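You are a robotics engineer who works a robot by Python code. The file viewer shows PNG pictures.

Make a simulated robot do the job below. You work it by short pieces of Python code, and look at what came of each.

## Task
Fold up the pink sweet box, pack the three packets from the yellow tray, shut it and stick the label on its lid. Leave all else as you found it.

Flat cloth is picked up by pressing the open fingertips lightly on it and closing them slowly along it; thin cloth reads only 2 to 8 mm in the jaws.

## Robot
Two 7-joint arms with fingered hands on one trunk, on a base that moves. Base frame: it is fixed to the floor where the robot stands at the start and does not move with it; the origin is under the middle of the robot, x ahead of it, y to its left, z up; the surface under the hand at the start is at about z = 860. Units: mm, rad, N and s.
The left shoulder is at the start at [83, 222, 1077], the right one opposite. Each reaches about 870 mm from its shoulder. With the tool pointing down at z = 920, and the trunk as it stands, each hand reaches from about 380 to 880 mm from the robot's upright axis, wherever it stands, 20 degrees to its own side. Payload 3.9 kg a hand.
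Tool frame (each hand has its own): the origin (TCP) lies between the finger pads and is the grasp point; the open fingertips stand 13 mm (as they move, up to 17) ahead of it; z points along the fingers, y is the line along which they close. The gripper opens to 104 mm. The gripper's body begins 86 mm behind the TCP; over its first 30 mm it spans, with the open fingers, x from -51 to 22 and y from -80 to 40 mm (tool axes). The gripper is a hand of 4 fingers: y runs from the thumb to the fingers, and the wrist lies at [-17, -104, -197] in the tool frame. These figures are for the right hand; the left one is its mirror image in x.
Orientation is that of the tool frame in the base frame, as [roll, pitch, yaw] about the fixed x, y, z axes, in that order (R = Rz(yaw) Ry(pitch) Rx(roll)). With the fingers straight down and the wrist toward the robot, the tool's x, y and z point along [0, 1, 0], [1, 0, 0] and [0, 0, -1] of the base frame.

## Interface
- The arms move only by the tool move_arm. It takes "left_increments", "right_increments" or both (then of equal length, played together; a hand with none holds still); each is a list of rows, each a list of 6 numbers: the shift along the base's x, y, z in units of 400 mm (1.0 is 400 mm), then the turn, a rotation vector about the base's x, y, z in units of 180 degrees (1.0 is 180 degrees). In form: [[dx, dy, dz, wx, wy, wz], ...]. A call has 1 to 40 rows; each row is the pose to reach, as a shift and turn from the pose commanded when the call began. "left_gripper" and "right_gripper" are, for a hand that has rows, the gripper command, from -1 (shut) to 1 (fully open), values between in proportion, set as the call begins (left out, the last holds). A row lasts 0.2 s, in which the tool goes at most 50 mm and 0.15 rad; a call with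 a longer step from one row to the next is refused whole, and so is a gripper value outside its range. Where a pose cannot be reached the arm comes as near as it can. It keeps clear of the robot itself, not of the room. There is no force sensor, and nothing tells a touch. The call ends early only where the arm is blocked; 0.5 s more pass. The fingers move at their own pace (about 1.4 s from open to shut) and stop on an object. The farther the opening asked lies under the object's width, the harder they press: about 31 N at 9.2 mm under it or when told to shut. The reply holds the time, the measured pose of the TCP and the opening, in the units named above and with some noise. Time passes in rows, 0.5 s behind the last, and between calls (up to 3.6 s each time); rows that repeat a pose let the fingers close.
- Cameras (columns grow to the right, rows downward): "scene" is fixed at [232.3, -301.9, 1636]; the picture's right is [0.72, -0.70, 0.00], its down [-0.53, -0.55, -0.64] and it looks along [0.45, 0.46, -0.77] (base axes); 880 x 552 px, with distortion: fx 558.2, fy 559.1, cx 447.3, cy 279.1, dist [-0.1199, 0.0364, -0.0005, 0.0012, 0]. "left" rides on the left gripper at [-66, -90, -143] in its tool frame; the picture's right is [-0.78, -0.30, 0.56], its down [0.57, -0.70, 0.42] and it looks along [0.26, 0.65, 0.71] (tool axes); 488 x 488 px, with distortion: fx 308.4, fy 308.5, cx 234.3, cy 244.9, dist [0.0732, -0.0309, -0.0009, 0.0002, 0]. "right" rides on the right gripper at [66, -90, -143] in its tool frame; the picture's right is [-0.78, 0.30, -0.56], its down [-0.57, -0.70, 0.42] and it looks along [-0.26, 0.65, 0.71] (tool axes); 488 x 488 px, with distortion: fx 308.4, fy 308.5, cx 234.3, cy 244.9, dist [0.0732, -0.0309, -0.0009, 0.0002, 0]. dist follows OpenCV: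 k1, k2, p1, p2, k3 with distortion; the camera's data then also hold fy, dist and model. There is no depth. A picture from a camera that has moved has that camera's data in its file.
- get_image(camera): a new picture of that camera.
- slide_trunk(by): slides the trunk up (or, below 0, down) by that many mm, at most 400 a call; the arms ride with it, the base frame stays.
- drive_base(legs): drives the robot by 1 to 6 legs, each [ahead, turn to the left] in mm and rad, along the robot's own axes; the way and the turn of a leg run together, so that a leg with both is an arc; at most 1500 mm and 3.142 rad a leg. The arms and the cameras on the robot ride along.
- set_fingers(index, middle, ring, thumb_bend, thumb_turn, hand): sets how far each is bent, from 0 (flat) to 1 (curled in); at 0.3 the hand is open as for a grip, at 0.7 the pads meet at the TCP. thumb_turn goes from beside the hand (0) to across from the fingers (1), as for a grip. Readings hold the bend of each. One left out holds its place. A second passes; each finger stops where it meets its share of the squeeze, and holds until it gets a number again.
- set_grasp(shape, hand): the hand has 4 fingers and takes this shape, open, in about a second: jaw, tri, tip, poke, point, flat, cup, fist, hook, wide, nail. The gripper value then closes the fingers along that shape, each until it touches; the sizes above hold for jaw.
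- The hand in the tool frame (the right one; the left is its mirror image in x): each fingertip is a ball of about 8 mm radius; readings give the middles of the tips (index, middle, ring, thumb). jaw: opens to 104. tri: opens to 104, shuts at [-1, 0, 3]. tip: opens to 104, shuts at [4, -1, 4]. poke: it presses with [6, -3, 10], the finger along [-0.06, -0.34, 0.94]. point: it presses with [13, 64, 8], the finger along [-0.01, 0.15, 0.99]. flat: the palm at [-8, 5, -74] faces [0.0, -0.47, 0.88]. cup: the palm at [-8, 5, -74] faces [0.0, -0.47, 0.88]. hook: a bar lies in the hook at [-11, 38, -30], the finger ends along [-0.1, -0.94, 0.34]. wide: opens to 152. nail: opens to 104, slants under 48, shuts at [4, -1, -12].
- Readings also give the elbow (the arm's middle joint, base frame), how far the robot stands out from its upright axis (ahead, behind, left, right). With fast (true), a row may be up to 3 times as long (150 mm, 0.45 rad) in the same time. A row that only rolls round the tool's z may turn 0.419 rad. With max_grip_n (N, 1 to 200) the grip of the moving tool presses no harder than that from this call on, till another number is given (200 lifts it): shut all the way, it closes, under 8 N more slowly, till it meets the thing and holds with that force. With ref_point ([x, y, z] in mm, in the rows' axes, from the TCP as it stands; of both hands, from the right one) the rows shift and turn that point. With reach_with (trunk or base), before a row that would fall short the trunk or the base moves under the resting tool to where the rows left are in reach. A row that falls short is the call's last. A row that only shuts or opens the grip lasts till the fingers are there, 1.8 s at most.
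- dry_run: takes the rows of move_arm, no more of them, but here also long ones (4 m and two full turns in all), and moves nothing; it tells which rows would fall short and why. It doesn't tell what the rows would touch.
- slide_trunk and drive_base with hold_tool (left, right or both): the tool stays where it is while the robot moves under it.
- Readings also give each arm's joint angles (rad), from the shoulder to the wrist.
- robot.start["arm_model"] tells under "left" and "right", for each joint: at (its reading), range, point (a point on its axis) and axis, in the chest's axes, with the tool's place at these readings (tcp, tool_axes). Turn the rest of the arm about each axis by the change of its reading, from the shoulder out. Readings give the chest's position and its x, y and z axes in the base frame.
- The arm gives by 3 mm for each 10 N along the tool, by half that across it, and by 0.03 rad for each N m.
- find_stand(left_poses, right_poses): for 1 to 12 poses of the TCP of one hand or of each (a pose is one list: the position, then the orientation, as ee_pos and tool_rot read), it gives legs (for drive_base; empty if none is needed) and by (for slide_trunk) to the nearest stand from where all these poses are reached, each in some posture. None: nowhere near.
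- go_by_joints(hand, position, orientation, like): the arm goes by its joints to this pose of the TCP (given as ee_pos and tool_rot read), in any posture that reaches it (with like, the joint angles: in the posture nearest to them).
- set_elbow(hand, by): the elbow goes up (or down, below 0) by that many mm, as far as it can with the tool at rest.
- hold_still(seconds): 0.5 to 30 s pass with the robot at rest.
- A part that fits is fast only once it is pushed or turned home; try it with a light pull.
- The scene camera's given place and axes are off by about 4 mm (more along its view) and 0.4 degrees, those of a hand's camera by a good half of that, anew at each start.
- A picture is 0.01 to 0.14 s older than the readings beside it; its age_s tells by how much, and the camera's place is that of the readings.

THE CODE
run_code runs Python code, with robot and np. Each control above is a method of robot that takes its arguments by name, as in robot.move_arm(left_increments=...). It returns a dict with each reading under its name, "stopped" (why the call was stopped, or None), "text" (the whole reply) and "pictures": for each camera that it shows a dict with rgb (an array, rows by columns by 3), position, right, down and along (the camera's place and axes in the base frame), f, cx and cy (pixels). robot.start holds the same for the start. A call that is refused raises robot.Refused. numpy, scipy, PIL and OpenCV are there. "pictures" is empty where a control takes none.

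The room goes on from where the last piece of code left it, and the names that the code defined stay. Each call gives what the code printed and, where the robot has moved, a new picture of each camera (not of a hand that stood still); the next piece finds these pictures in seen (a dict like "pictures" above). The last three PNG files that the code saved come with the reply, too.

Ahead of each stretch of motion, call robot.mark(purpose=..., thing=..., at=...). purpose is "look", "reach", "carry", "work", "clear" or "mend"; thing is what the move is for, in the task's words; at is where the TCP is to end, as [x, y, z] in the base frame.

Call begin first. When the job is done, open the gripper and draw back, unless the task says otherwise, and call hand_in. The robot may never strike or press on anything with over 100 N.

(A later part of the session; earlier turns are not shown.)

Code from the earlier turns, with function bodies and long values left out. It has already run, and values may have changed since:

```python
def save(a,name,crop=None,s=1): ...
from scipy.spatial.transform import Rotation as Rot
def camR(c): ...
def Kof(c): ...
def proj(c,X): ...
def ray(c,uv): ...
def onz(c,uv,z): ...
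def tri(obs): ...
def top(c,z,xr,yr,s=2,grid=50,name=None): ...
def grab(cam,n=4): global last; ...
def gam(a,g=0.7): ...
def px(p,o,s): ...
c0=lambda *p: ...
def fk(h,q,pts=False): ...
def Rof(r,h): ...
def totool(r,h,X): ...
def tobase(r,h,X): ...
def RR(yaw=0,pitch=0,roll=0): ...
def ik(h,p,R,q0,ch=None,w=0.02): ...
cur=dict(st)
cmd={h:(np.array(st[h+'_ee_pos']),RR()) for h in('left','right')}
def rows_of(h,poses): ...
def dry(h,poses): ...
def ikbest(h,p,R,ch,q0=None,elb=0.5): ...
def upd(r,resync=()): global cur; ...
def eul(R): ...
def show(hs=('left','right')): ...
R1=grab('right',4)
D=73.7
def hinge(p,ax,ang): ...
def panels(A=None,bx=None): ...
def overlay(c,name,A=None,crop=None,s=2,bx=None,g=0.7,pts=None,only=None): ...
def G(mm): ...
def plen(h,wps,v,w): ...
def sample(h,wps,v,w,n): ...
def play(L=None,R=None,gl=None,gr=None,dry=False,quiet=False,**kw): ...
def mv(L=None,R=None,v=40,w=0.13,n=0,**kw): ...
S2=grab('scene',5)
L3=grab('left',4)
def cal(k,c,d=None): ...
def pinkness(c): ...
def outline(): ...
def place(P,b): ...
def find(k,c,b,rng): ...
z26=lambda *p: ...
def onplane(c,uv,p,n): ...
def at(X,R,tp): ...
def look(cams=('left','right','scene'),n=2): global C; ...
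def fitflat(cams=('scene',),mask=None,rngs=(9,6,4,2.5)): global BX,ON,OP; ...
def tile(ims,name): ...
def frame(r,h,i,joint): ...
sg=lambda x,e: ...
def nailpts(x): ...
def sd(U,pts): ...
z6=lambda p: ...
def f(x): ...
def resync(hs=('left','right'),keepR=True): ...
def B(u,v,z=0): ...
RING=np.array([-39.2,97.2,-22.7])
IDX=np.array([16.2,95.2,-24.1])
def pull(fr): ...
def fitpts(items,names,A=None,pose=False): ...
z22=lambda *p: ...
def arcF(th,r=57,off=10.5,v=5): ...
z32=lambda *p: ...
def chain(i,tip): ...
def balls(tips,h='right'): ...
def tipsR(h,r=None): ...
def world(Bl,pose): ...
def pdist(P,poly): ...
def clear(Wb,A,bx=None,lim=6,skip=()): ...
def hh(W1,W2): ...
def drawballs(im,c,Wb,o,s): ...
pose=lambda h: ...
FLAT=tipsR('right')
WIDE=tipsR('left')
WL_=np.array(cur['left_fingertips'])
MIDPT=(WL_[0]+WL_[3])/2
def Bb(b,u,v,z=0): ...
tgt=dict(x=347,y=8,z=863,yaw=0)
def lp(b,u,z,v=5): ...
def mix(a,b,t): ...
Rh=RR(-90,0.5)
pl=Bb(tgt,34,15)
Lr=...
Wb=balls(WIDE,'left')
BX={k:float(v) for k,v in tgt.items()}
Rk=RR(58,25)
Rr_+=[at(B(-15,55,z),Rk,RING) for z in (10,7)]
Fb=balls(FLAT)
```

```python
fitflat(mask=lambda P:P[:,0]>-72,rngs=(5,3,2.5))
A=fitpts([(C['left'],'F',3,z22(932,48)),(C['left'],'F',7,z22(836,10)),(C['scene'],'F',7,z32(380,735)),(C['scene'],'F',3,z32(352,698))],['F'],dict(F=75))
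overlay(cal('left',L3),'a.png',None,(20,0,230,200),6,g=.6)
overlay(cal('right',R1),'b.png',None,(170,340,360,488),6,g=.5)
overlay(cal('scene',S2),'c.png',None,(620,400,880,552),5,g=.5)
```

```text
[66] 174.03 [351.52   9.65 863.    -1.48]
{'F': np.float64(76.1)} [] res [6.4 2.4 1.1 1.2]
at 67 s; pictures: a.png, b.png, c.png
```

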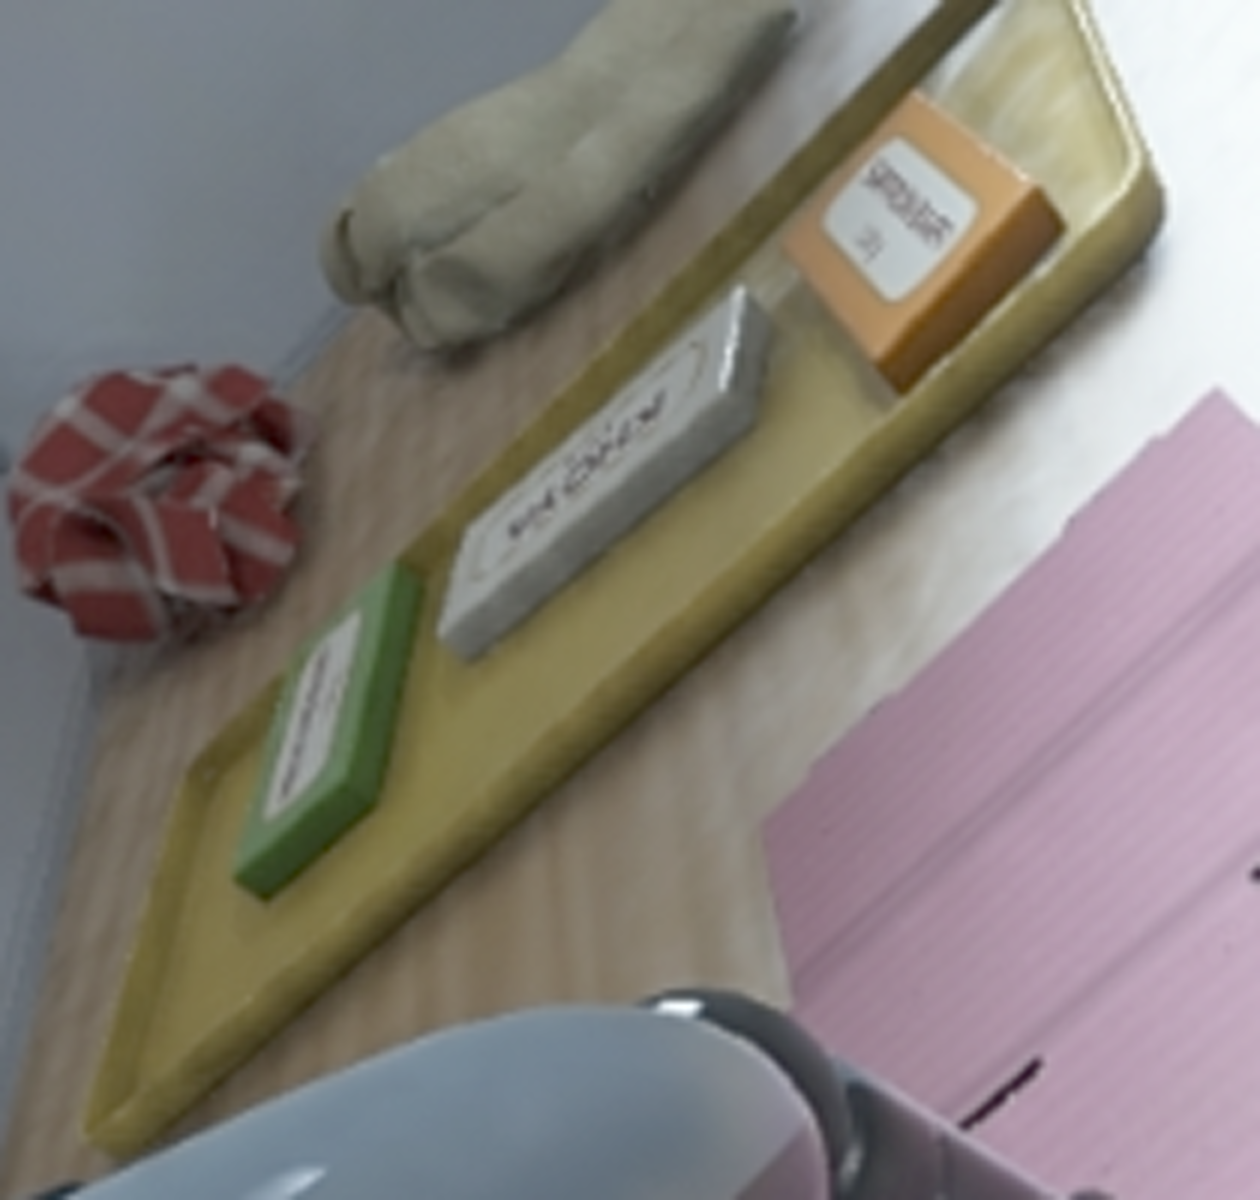

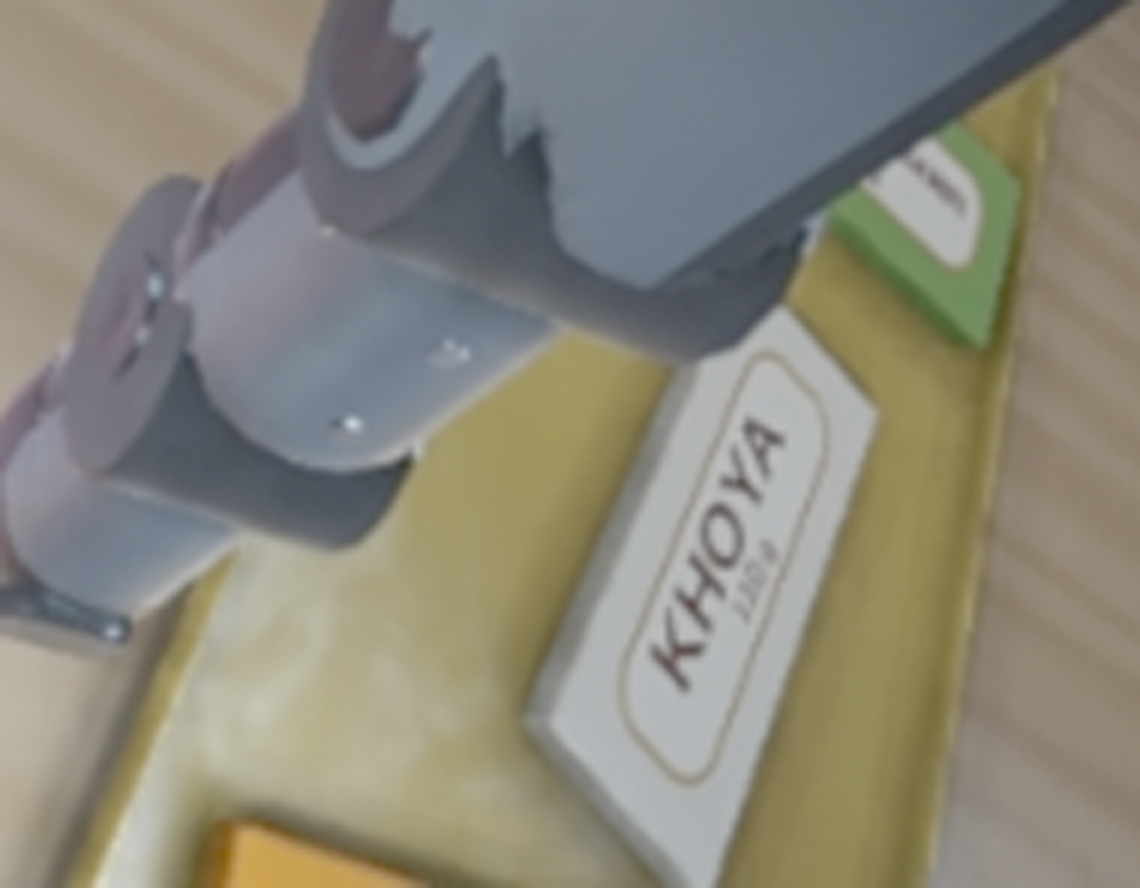

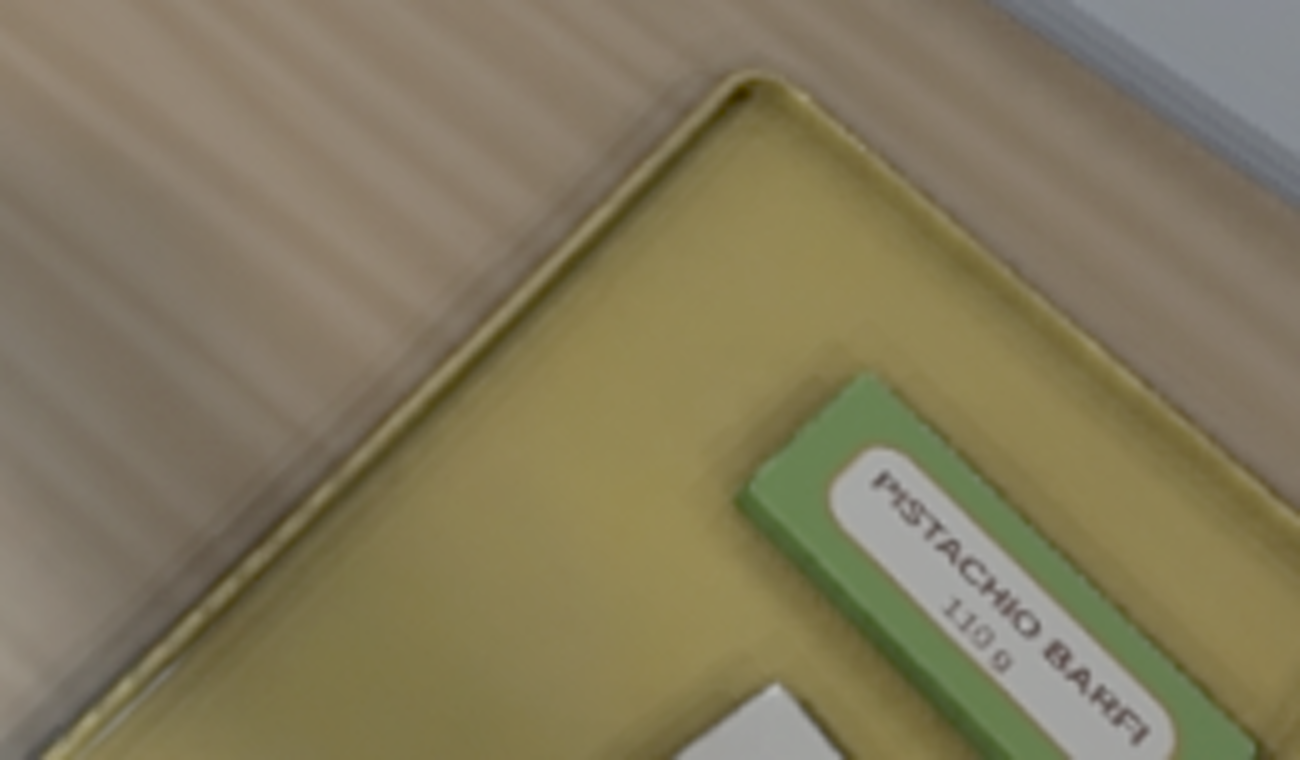

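```python
a=lambda *p:(cal('left',L3),px(p,(20,0),6));b=lambda *p:(cal('right',R1),px(p,(170,340),6));c=lambda *p:(cal('scene',S2),px(p,(620,400),5))
for n,o in dict(gFL=[a(234,878),c(868,372)],gNL=[a(345,783),c(750,482)],gNR=[a(395,558),b(985,345)],gFR=[b(1020,188),c(1257,748)],wFL=[a(438,632),c(778,683),b(782,305)],wFR=[a(462,535),b(880,412)],wNL=[a(718,395),b(545,715)],oFL=[a(875,362),b(240,822)],tray=[a(88,1135),c(752,72)]).items():
    X,e=tri(o);print(n,X.round(1),e)
cl=cal('left',L3)
print('orange',onz(cl,[a(*p)[1] for p in [(875,362),(1035,185),(915,88),(782,238)]],886).round())
print('white',onz(cl,[a(*p)[1] for p in [(438,632),(462,535),(742,285),(718,395)]],882).round())
print('tray',onz(cl,[a(*p)[1] for p in [(88,1135),(190,770),(1140,160),(1000,350),(600,720)]],882).round())
```

```text
gFL [ 770.8 -455.6  877.6] [0.9, 0.9]
gNL [ 717.1 -444.8  877. ] [1.0, 1.0]
gNR [ 692.  -569.9  878.8] [1.6, 1.6]
gFR [ 748.3 -581.7  877.5] [0.3, 0.3]
wFL [ 669.3 -479.2  881. ] [3.7, 4.2, 6.8]
wFR [ 657.7 -531.4  878. ] [0.4, 0.4]
wNL [ 550.8 -436.1  878.4] [0.3, 0.3]
oFL [ 506.6 -364.5  877.9] [1.1, 1.1]
tray [ 836.4 -386.8  876.1] [1.2, 1.2]
orange [[ 503. -338.  886.]
 [ 450. -342.  886.]
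 [ 460. -464.  886.]
 [ 512. -462.  886.]]
white [[ 665. -461.  882.]
 [ 652. -514.  882.]
 [ 530. -476.  882.]
 [ 548. -422.  882.]]
tray [[ 820. -365.  882.]
 [ 797. -561.  882.]
 [ 430. -317.  882.]
 [ 477. -298.  882.]
 [ 607. -314.  882.]]
at 67 s; pictures: none, as the robot has not moved
```

```python
A=dict(F=76.)
LMt=np.array([10.8,84,-13.5])
for u,pit in ((-62,-18),(-62,-24),(-62,-30),(0,0),(0,-6),(10,0),(10,-5),(20,0)):
    p=at(B(u,-65,8),RR(BX['yaw'],pit),LMt);Wd=world(Wb,p)
    th=next((t for t in range(90,160,2) if clear(Wd,dict(F=76,B=t),lim=0,skip=('base','F','R1','FR','FL'))),None)
    print(u,pit,clear(Wd,A,lim=15,skip=('base',)),'lid hits at',th,clear(Wd,dict(F=76,B=th or 160),lim=0,skip=('base','F')),ikbest('left',p[0],p[1],np.array(cur['chest position']),cur['left_joint angles'])[1:])
def arcB(th,r=58,off=9.5,v=-92):
    t=np.radians(th);return B(D+r*np.cos(t)+off*np.sin(t),v,-1+r*np.sin(t)-off*np.cos(t))
for th,y,pit,rl in ((18,80,20,0),(30,82,20,0),(45,85,18,0),(60,88,15,5),(75,90,10,10),(90,90,5,15),(110,90,0,20),(130,90,0,20)):
  for rl_ in (rl,-rl) if rl else (0,):
    p=at(arcB(th),RR(y,pit,rl_),IDX);Wd=world(Fb,p)
    print(th,rl_,clear(Wd,dict(F=76,B=th),lim=3),np.round(ikbest('right',p[0],p[1],np.array(cur['chest position']))[1:],2))
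```

```text
-62 -18 {'F': ('index0', -3.3), 'FR': ('index0', 13.4)} lid hits at 138 {'tuck': ('flange', -5.4)} (np.float64(0.005795108586380756), np.float64(0.02213460061429835), np.float64(0.3400299145501564))
-62 -24 {'F': ('index0', 2.9)} lid hits at 132 {'tuck': ('flange', -0.1)} (np.float64(0.004412337062041806), np.float64(0.018989131106260243), np.float64(0.3746471349505436))
-62 -30 {'F': ('middleT', 3.2)} lid hits at 126 {'tuck': ('wrist', -1.0)} (np.float64(0.003129896783187672), np.float64(0.0156392340659963), np.float64(0.42683062041770947))
0 0 {'F': ('palm', 8.4), 'table': ('middleT', 2.1)} lid hits at 140 {'tuck': ('wrist', -8.6)} (np.float64(0.003904343542461735), np.float64(0.024426773073943208), np.float64(0.4363812913011895))
0 -6 {'table': ('middleT', 2.2)} lid hits at 134 {'tuck': ('wrist', -4.7)} (np.float64(0.003919530674471204), np.float64(0.022247882297390133), np.float64(0.4627974263350443))
10 0 {'F': ('thumb0', 7.3), 'table': ('middleT', 2.1)} lid hits at 138 {'lid': ('middle1', -0.7), 'tuck': ('wrist', -8.3)} (np.float64(0.0037756096522997802), np.float64(0.02368031144007108), np.float64(0.4398221613316191))
10 -5 {'F': ('thumb0', 12.1), 'table': ('middleT', 2.1)} lid hits at 134 {'tuck': ('wrist', -9.2)} (np.float64(0.0037362877509356574), np.float64(0.02201241218817931), np.float64(0.4622878038643412))
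20 0 {'F': ('thumb0', 1.9), 'table': ('middleT', 2.1)} lid hits at 134 {'lid': ('middle1', -1.6)} (np.float64(0.0036331698311398604), np.float64(0.022825817351571714), np.float64(0.4446045105384726))
18 0 {'B': ('index1', -6.0), 'lid': ('middle1', 2.4), 'BR': ('index1', -10.8), 'DR': ('middle1', -7.2), 'table': ('middleT', 1.3)} [0.01 0.02 0.68]
30 0 {'B': ('index1', -5.6), 'lid': ('index2', 1.6), 'BR': ('index1', -10.7), 'DR': ('middle0', -3.2)} [0.01 0.03 0.65]
45 0 {'B': ('index1', -5.0), 'lid': ('index2', 0.5), 'BR': ('index1', -9.1), 'DR': ('index1', 1.3)} [0.   0.02 0.62]
60 5 {'B': ('index1', -3.0), 'lid': ('index2', 0.4), 'BR': ('index1', -3.7), 'DR': ('index1', -0.8)} [0.01 0.03 0.55]
60 -5 {'B': ('index1', -4.3), 'lid': ('index2', -0.1), 'BR': ('index1', -5.8), 'DR': ('index1', -1.2)} [0.   0.02 0.65]
75 10 {'B': ('index2', -0.1), 'lid': ('index2', 1.3), 'BR': ('index1', 0.4), 'DR': ('index1', 1.0)} [0.01 0.03 0.5 ]
75 -10 {'B': ('index1', -3.6), 'lid': ('index2', -0.7), 'BR': ('index1', -3.6), 'DR': ('index1', -3.2)} [0.   0.01 0.7 ]
90 15 {'B': ('indexT', 0.0), 'DR': ('thumb2', 1.5)} [0.01 0.03 0.47]
90 -15 {'B': ('index1', -2.5), 'lid': ('index2', -0.9), 'BR': ('index1', -1.7), 'DR': ('index0', -4.3)} [0.   0.01 0.78]
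110 20 {'B': ('indexT', -0.5), 'DR': ('thumbT', -4.5)} [0.01 0.03 0.44]
110 -20 {'B': ('indexT', -0.1), 'lid': ('index2', 0.4), 'BR': ('index2', 1.9), 'DR': ('index1', 0.4)} [0.  0.  0.8]
130 20 {'B': ('indexT', -1.0)} [0.   0.03 0.47]
130 -20 {'B': ('indexT', -0.6), 'DR': ('thumb2', -3.7)} [0.   0.   0.72]
at 67 s; pictures: none, as the robot has not moved
```

```python
def scan(h,rows,Bl,A,lim=4,skip=(),bx=None):
    for i,p in enumerate(rows):
        Wd=world(Bl,p);c=clear(Wd,A,bx,lim,skip);S=Wd[0];m=(S[:,1]-S[:,3]<-310)&(S[:,0]+S[:,3]>400)
        if m.any() and (S[m,2]-S[m,3]).min()<884: c['tray']=round((S[m,2]-S[m,3]).min())
        if c: print(h,i,c)
yb=BX['yaw']
Lw=[at(B(42,-68,32),RR(-86,-8),LMt),at(B(10,-66,45),RR(-55,-24),LMt),at(B(-45,-65,32),RR(-12,-27),LMt),at(B(-61,-65,16),RR(yb,-27),LMt)]
Rw=[at((180,-110,905),RR(62,24),IDX),at((215,-235,912),RR(68,22),IDX),at((380,-225,895),RR(76,20),IDX),at(B(132,-205,9),RR(80,20),IDX)]
n=16
Lr=sample('left',Lw,40,.13,n)+[at(B(-62,-65,z),RR(yb,-27),LMt) for z in (9,4,0,-3)];Rr_=sample('right',Rw,40,.13,n)
scan('L',Lr[:n],Wb,A);scan('R',Rr_,Fb,A);print(min(hh(world(Wb,a),world(Fb,b))[2] for a,b in zip(Lr,Rr_)))
play(Lr,Rr_,dry=True)
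```

```text
R 14 {'tray': 883}
R 15 {'table': ('middleT', 2.4), 'tray': 876}
116.1
right hand would fall short: row 16, 17, 18, 19, 20 (row 16: the arm is stretched; short by 22.0 mm and 0.017 rad; the last pose is in reach with the trunk moved by -50.0 mm; with reach_with the robot looks for a place from which the rows are in reach)
at 67 s; pictures: scene
```

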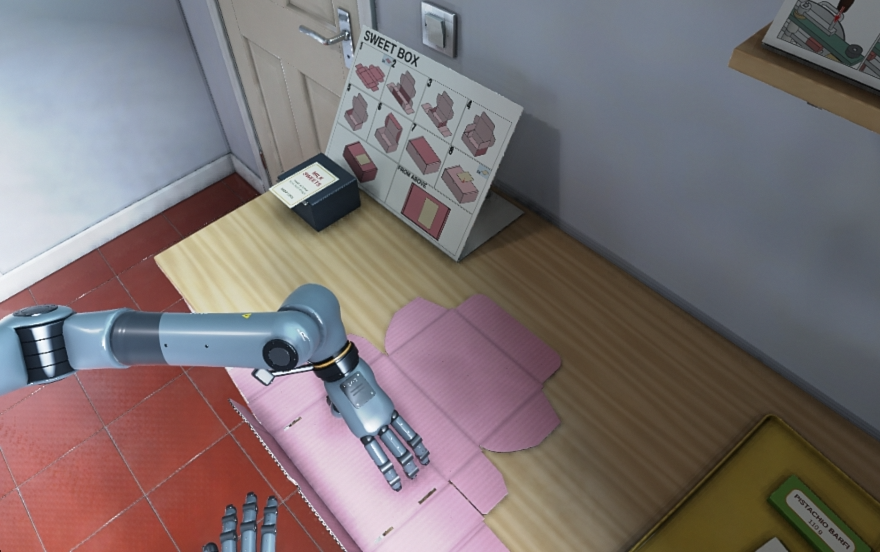

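```python
def untilt(Wd,t):
    S=Wd[0].copy();o=np.array([310,0,860.5]);S[:,:3]=(S[:,:3]-o)@Rot.from_euler('y',t,degrees=True).as_matrix().T+o;return S,Wd[1]
Rw=[at((180,-110,905),RR(60,23),IDX),at((215,-235,912),RR(63,20),IDX),at((380,-225,895),RR(66,17),IDX),at(B(135,-203,10),RR(68,15),IDX)]
Rr_=sample('right',Rw,40,.13,n);scan('R',Rr_,Fb,A)
for t in (0,8,17): print(t,{k:v for k,v in clear(untilt(world(Fb,Rr_[-1]),t),dict(F=76,B=-t*.6,lid=-t*.3),lim=15).items() if k!='table'})
if play(Lr,Rr_,dry=True):
    robot.mark(purpose='work',thing='pink sweet box blank, tipped on the table edge to get under the back wall',at=list(Lr[-1][0]))
    play(Lr,Rr_);look()
    overlay(C['right'],'a.png',None,None,2.2)
```

```text
R 15 {'table': ('middleT', 2.4)}
0 {}
8 {'R3': ('thumb2', 13.8)}
17 {'R3': ('thumb2', 14.5)}
every row is in reach
t 72.8 stopped None chest [-176.3, 0.3, 1221.3]
left [208.7, -62.9, 886.1] err [ 2.1 -0.5 -0. ] [ 0.002 -0.011  0.003] gap 151.5 wide q [0.84, 0.46, -1.21, 2.06, 0.77, -1.74, 1.55]
    tips [[-15.0, 83.2, -15.3], [10.9, 82.3, -13.2], [37.1, 82.5, -16.4], [0.4, -84.5, -13.9]] bend [0.14, 0.16, 0.13, 0.0, 0.96]
    base [[289.7, -79.7, 862.8], [288.5, -53.8, 861.4], [290.7, -27.6, 864.2], [139.2, -61.0, 936.1]]
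right [464.3, -280.7, 825.6] err [0.1 1.6 0.5] [ 0.001 -0.002  0.002] gap 95.6 flat q [0.72, 0.8, -0.83, 0.64, -0.87, 1.13, 1.38]
    tips [[16.2, 94.9, -23.5], [-10.7, 106.3, -19.6], [-39.3, 96.4, -23.6], [42.1, 55.7, -46.9]] bend [0.0, 0.0, 0.0, 0.33, 0.0]
    base [[481.1, -195.3, 873.0], [510.5, -194.2, 872.2], [533.1, -214.6, 873.5], [440.6, -226.4, 885.4]]
at 73 s; pictures: scene, right, left, a.png
```

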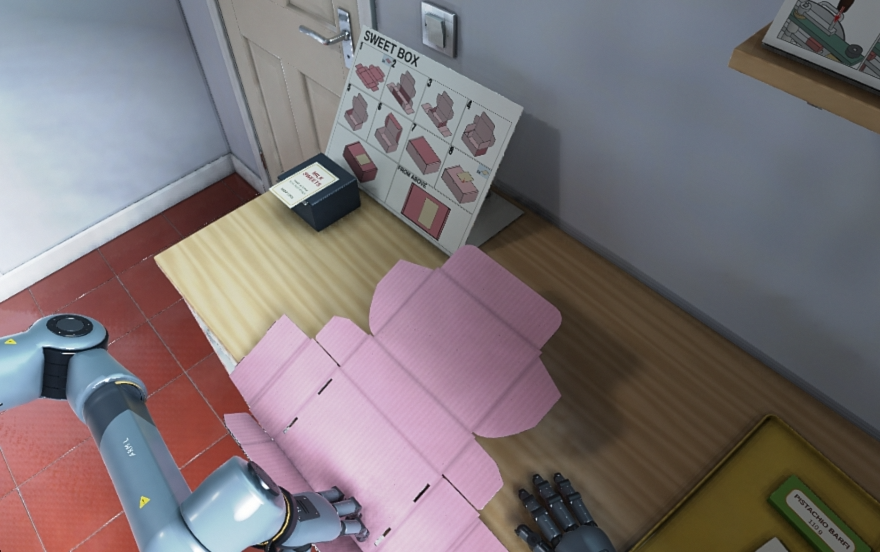

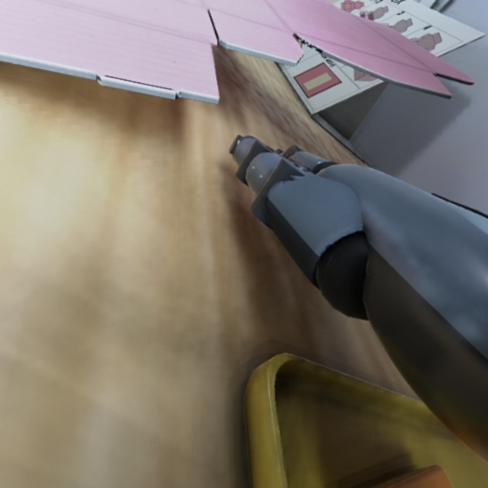

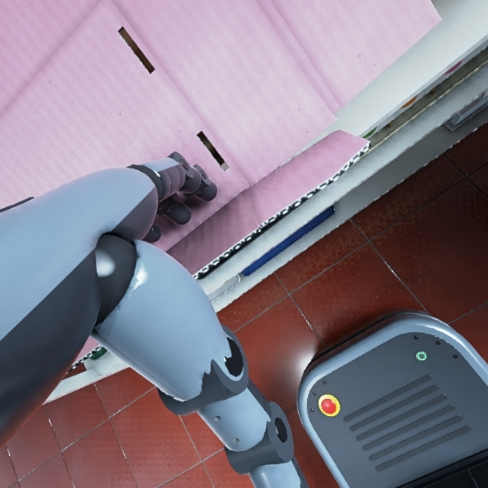

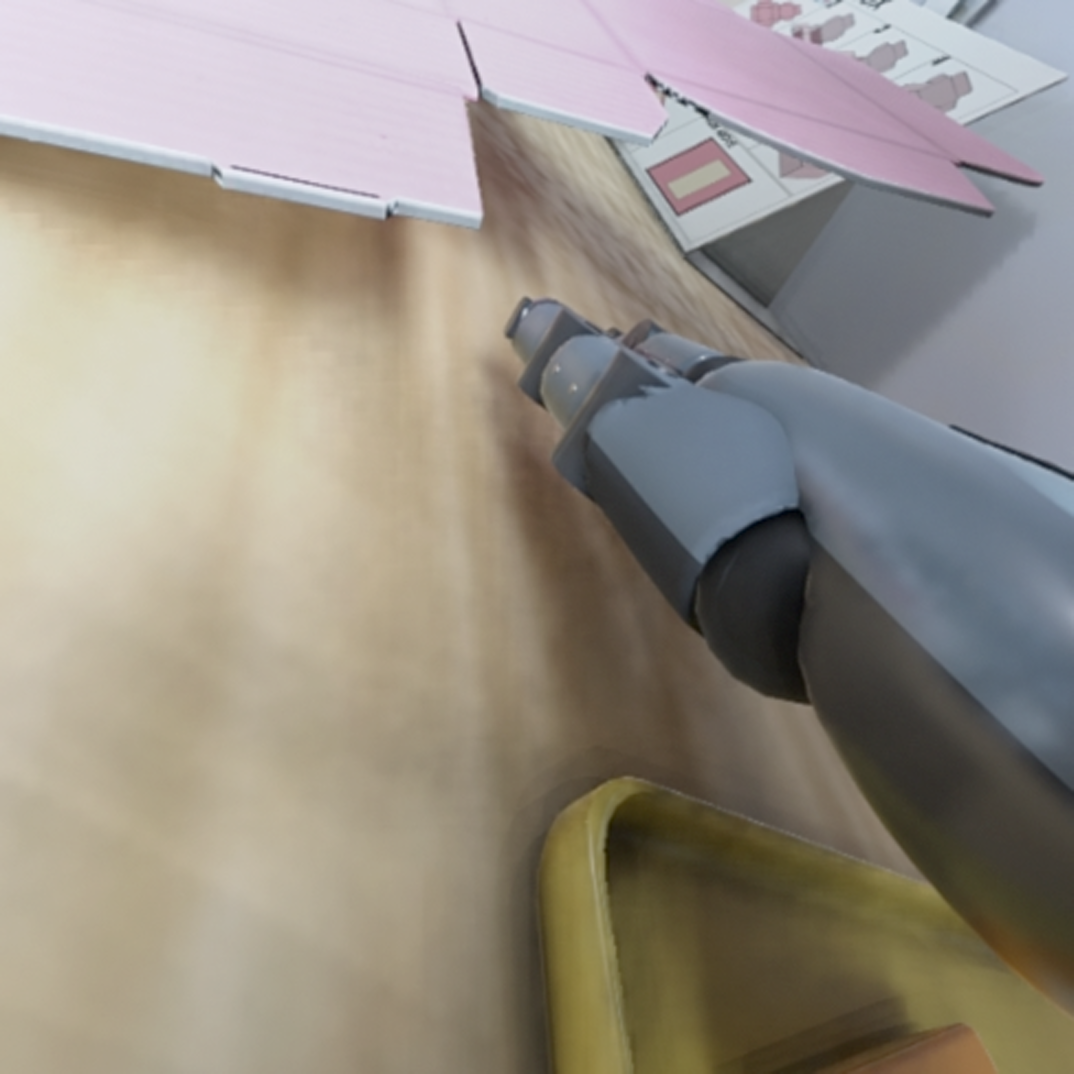

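```python
_panels=panels
def panels(A=None,bx=None):
    bx=bx or BX;o=_panels(A,bx);t=(A or {}).get('tilt',0)
    if t:
        p=np.array([310,0,860.5]);M=Rot.from_euler('y',-t,degrees=True).as_matrix();o={k:(v-p)@M.T+p for k,v in o.items()}
    return o
s_=C['scene'];r_=C['right']
At,b=fitpts([(s_,'L3',2,np.array([285,314.5])),(s_,'L3',1,np.array([229,375.])),(s_,'DR',5,np.array([560,396.])),(s_,'DL',5,np.array([402,260.])),(s_,'R3',2,np.array([507,552.])),(r_,'R3',2,z22(481,215)),(r_,'R1',2,z22(468,92)),(r_,'BR',3,z22(655,135)),(r_,'DR',5,z22(993,206)),(s_,'BR',3,np.array([502,474.]))],['tilt','B','lid'],dict(F=76,tilt=17,B=-3,lid=-1),pose=True)
overlay(s_,'c.png',At,(180,220,600,552),3.2,bx=b)
```

```text
{'tilt': np.float64(23.9), 'B': np.float64(-0.2), 'lid': np.float64(-0.9)} [350.5  12.8  -1.2] res [ 2.8  1.6  3.8  2.6 11.7  1.1  1.7  3.6  0.5  8. ]
at 73 s; pictures: c.png
```

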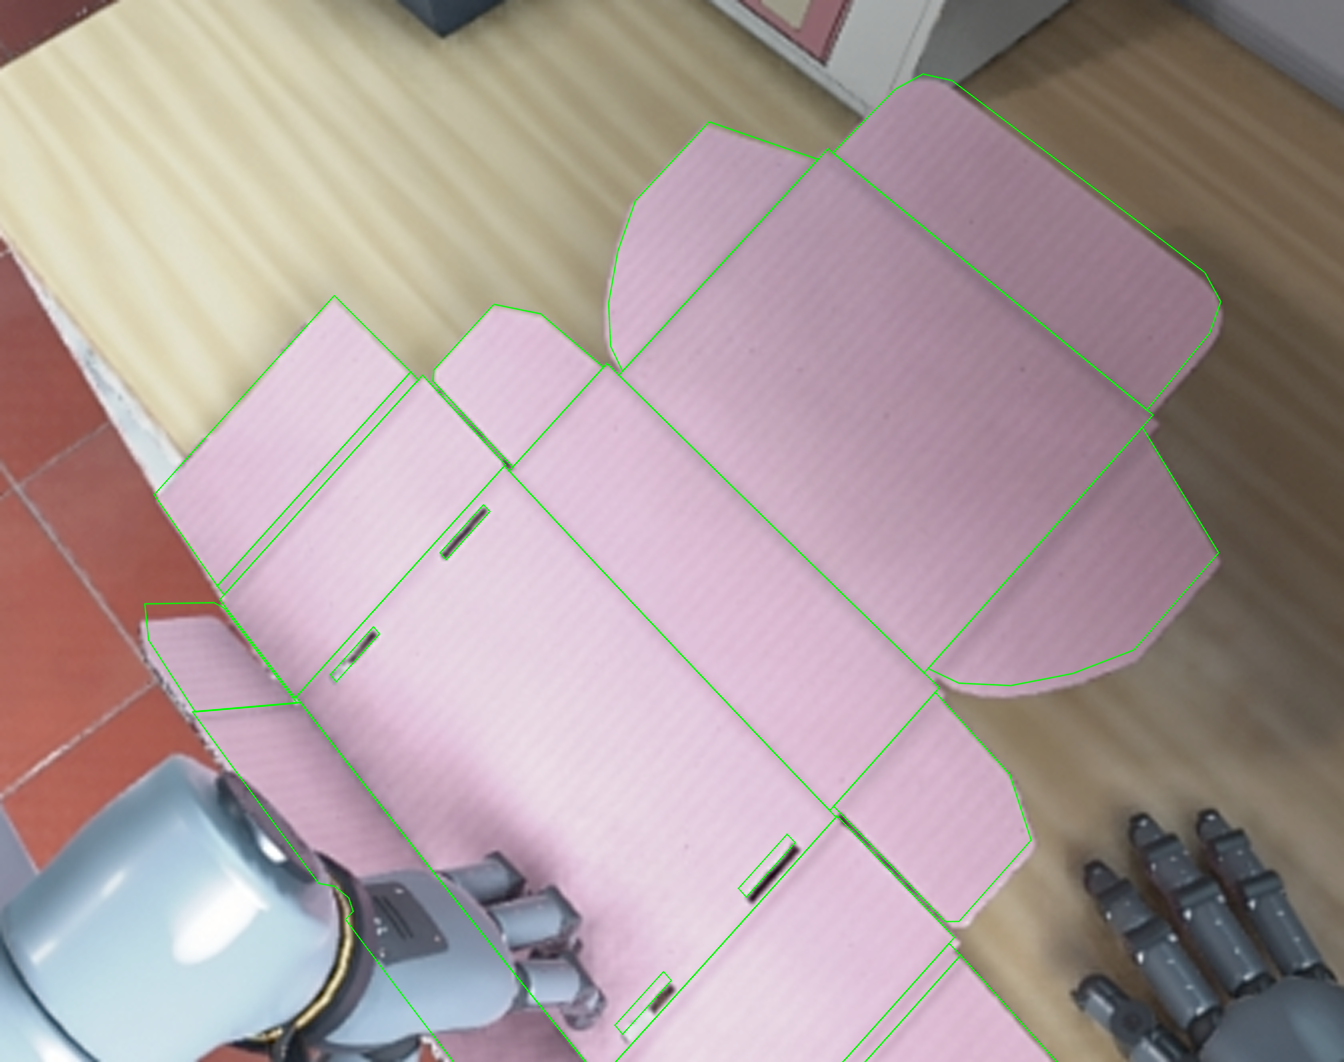

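```python
BX=dict(b);BX['y']=11.5;yb=BX['yaw']
Rr_=sample('right',[at(B(131,-90,11),RR(80,20),IDX)],24,.1,5)
Lr=[cmd['left']]*5+[at(B(u,-66,z),RR(yb,p),LMt) for u,z,p in ((-59,2,-26),(-48,8,-22),(-30,12,-15),(-10,11,-8),(2,7,-3),(4,0,-1),(4,-8,0))]
scan('R',Rr_,Fb,At)
robot.mark(purpose='reach',thing='back wall of the pink sweet box',at=list(Rr_[-1][0]))
if play(Lr,Rr_,dry=True):
    play(Lr,Rr_);look()
    overlay(C['scene'],'c.png',dict(F=76,B=25),(180,220,600,552),3.2)
    overlay(C['left'],'a.png',dict(F=76,B=25),None,2.2)
```

```text
R 0 {'table': ('middleT', 2.8)}
R 1 {'table': ('middleT', 3.2)}
R 2 {'table': ('middleT', 3.6)}
every row is in reach
t 75.7 stopped None chest [-180.1, -0.1, 1223.5]
left [268.4, -66.7, 851.2] err [-0.5 -3.1  9.7] [-0.003 -0.07   0.005] gap 152.0 wide q [0.86, 0.48, -1.5, 1.98, 0.14, -1.56, 1.72]
    tips [[-15.0, 83.2, -15.3], [10.4, 89.9, -17.0], [37.1, 82.5, -16.4], [-0.4, -83.0, -14.4]] bend [0.13, 0.11, 0.13, 0.0, 0.96]
    base [[350.1, -83.0, 872.3], [357.1, -57.7, 874.4], [350.1, -30.8, 873.2], [184.6, -65.8, 859.8]]
right [478.1, -163.6, 816.7] err [-3.3  0.4 -2.1] [-0.009 -0.    -0.002] gap 95.6 flat q [0.89, 0.51, -0.91, 0.35, -0.84, 1.24, 1.22]
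    tips [[15.8, 94.6, -23.1], [-10.7, 106.3, -19.6], [-39.3, 96.4, -23.6], [40.5, 56.4, -46.7]] bend [0.01, 0.0, 0.0, 0.33, 0.0]
    base [[476.7, -80.6, 870.0], [505.0, -73.3, 870.7], [531.3, -88.8, 871.2], [444.7, -119.5, 879.5]]
at 76 s; pictures: scene, right, left, c.png, a.png
```

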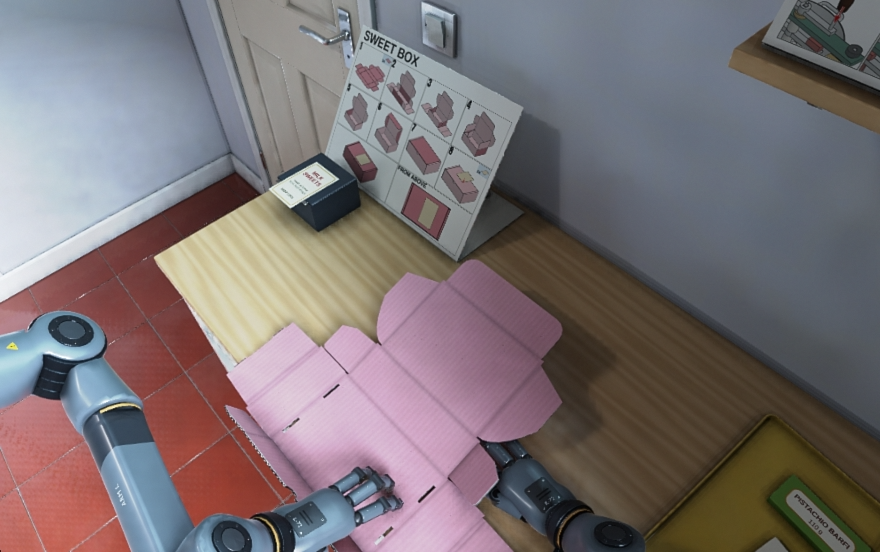

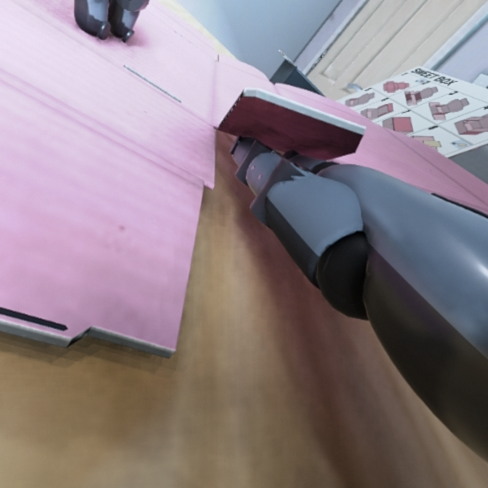

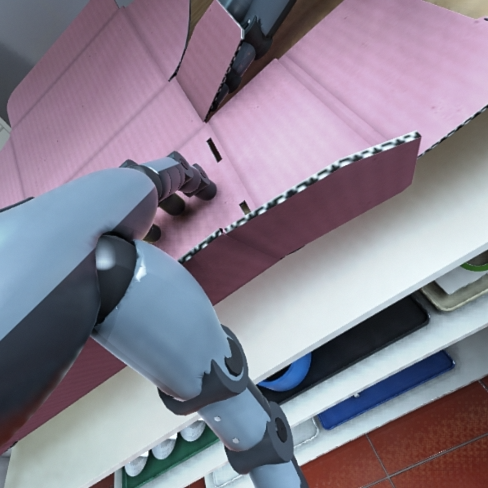

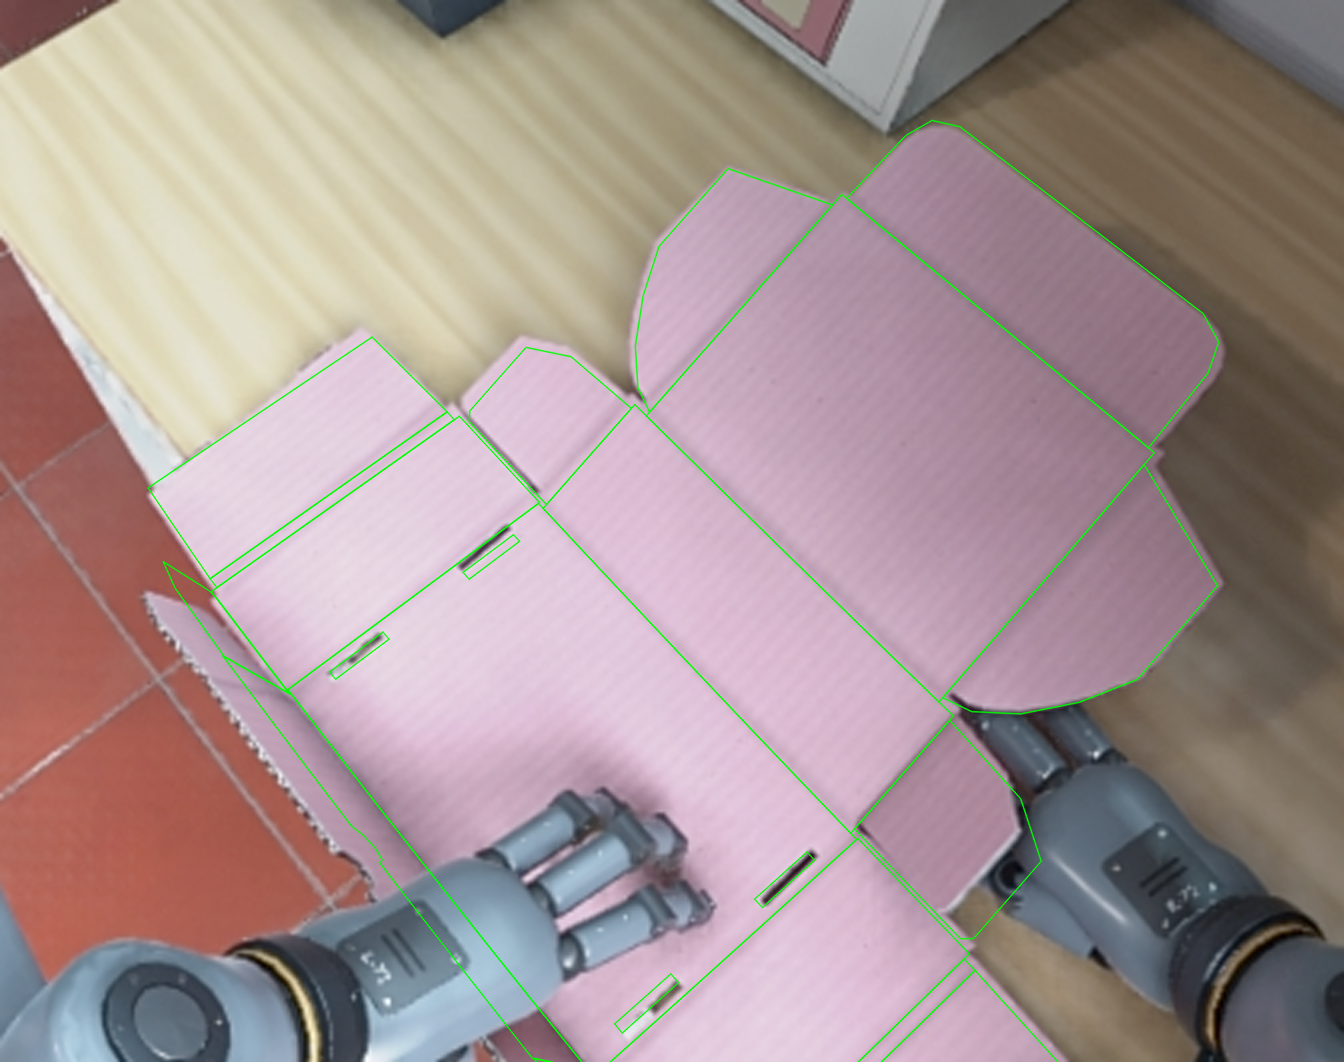

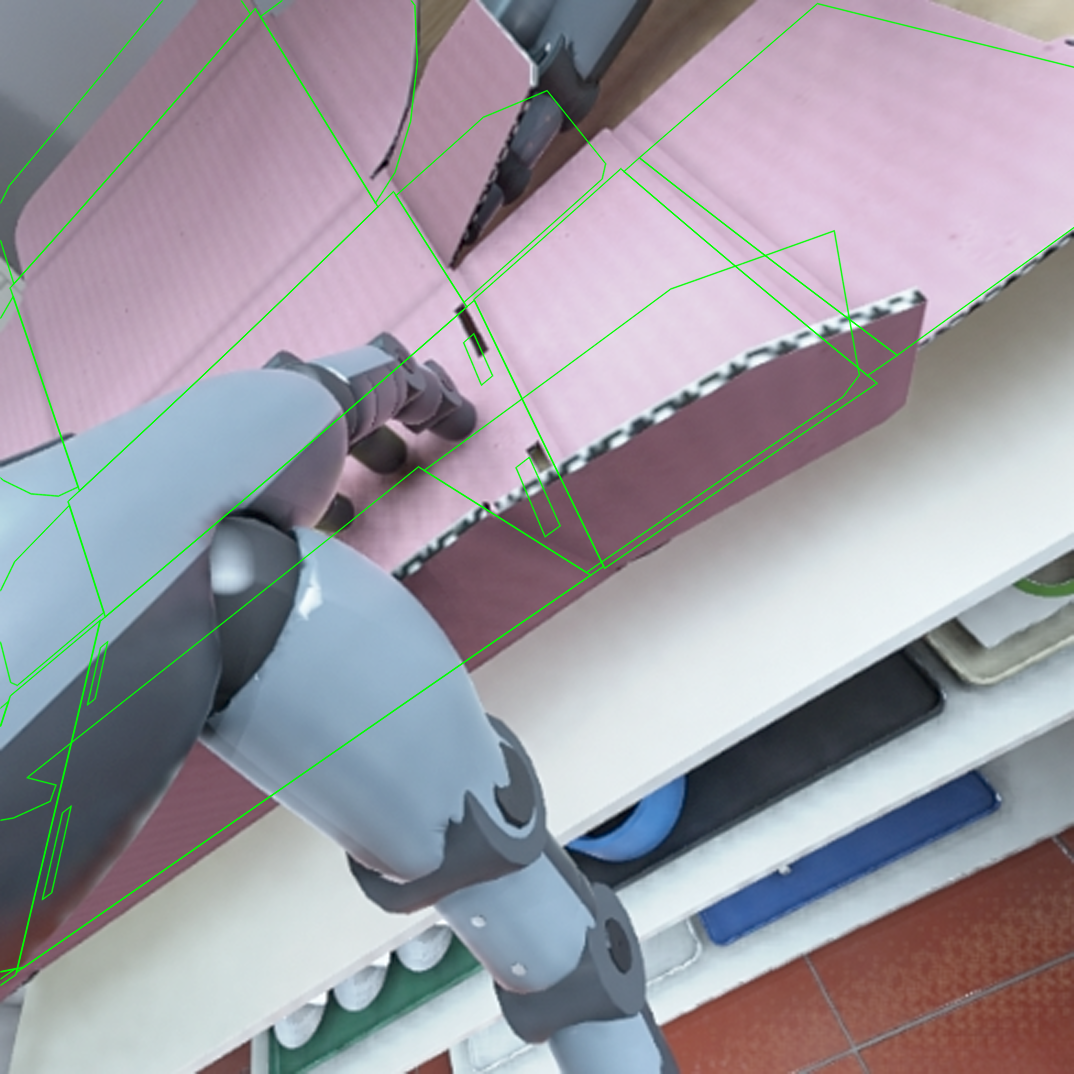

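```python
Rr_=[at(arcB(th,r=r_),RR(y,p,rl),IDX) for th,r_,y,p,rl in ((20,60,81,19,0),(32,62,83,17,2),(46,62,85,14,5),(60,61,87,11,8),(74,60,89,8,12),(88,59,90,5,15),(100,58,90,3,18),(110,58,90,1,20),(117,58,90,0,20))]
Lr=[at(B(4,-66,-8),RR(yb,p),LMt) for p in (-3,-6,-7)]
robot.mark(purpose='work',thing='back wall of the pink sweet box',at=list(Rr_[-1][0]))
if play(Lr,Rr_,dry=True):
    play(Lr,Rr_);look()
    overlay(C['scene'],'c.png',dict(F=76,B=110),(180,220,600,552),3.2)
    overlay(C['left'],'a.png',dict(F=76,B=110),None,2.2)
```

```text
every row is in reach
t 78.0 stopped None chest [-178.2, -1.1, 1221.7]
left [271.9, -66.4, 864.6] err [ 4.  -2.8 12.8] [-0.004 -0.074  0.009] gap 151.7 wide q [0.87, 0.48, -1.41, 1.99, 0.31, -1.58, 1.65]
    tips [[-14.7, 82.1, -14.0], [10.6, 78.1, -11.2], [37.1, 82.5, -16.4], [-0.1, -84.3, -14.0]] bend [0.14, 0.2, 0.13, 0.0, 0.96]
    base [[354.4, -82.0, 874.6], [350.6, -56.7, 872.0], [355.5, -30.2, 876.9], [188.4, -65.5, 882.7]]
right [415.1, -177.5, 889.9] err [ 3.7 -0.7  0.1] [ 0.004  0.003 -0.039] gap 0.1 flat q [1.06, 0.66, -1.12, 0.57, -1.04, 1.55, 1.69]
    tips [[16.8, 99.5, -29.6], [-10.7, 106.3, -19.6], [-39.3, 96.4, -23.6], [42.2, 55.7, -46.3]] bend [0.0, 0.0, 0.0, 0.33, 0.01]
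    base [[413.4, -78.0, 923.9], [436.0, -72.0, 905.1], [463.9, -83.0, 898.9], [393.6, -121.2, 948.2]]
at 78 s; pictures: scene, right, left, c.png, a.png
```

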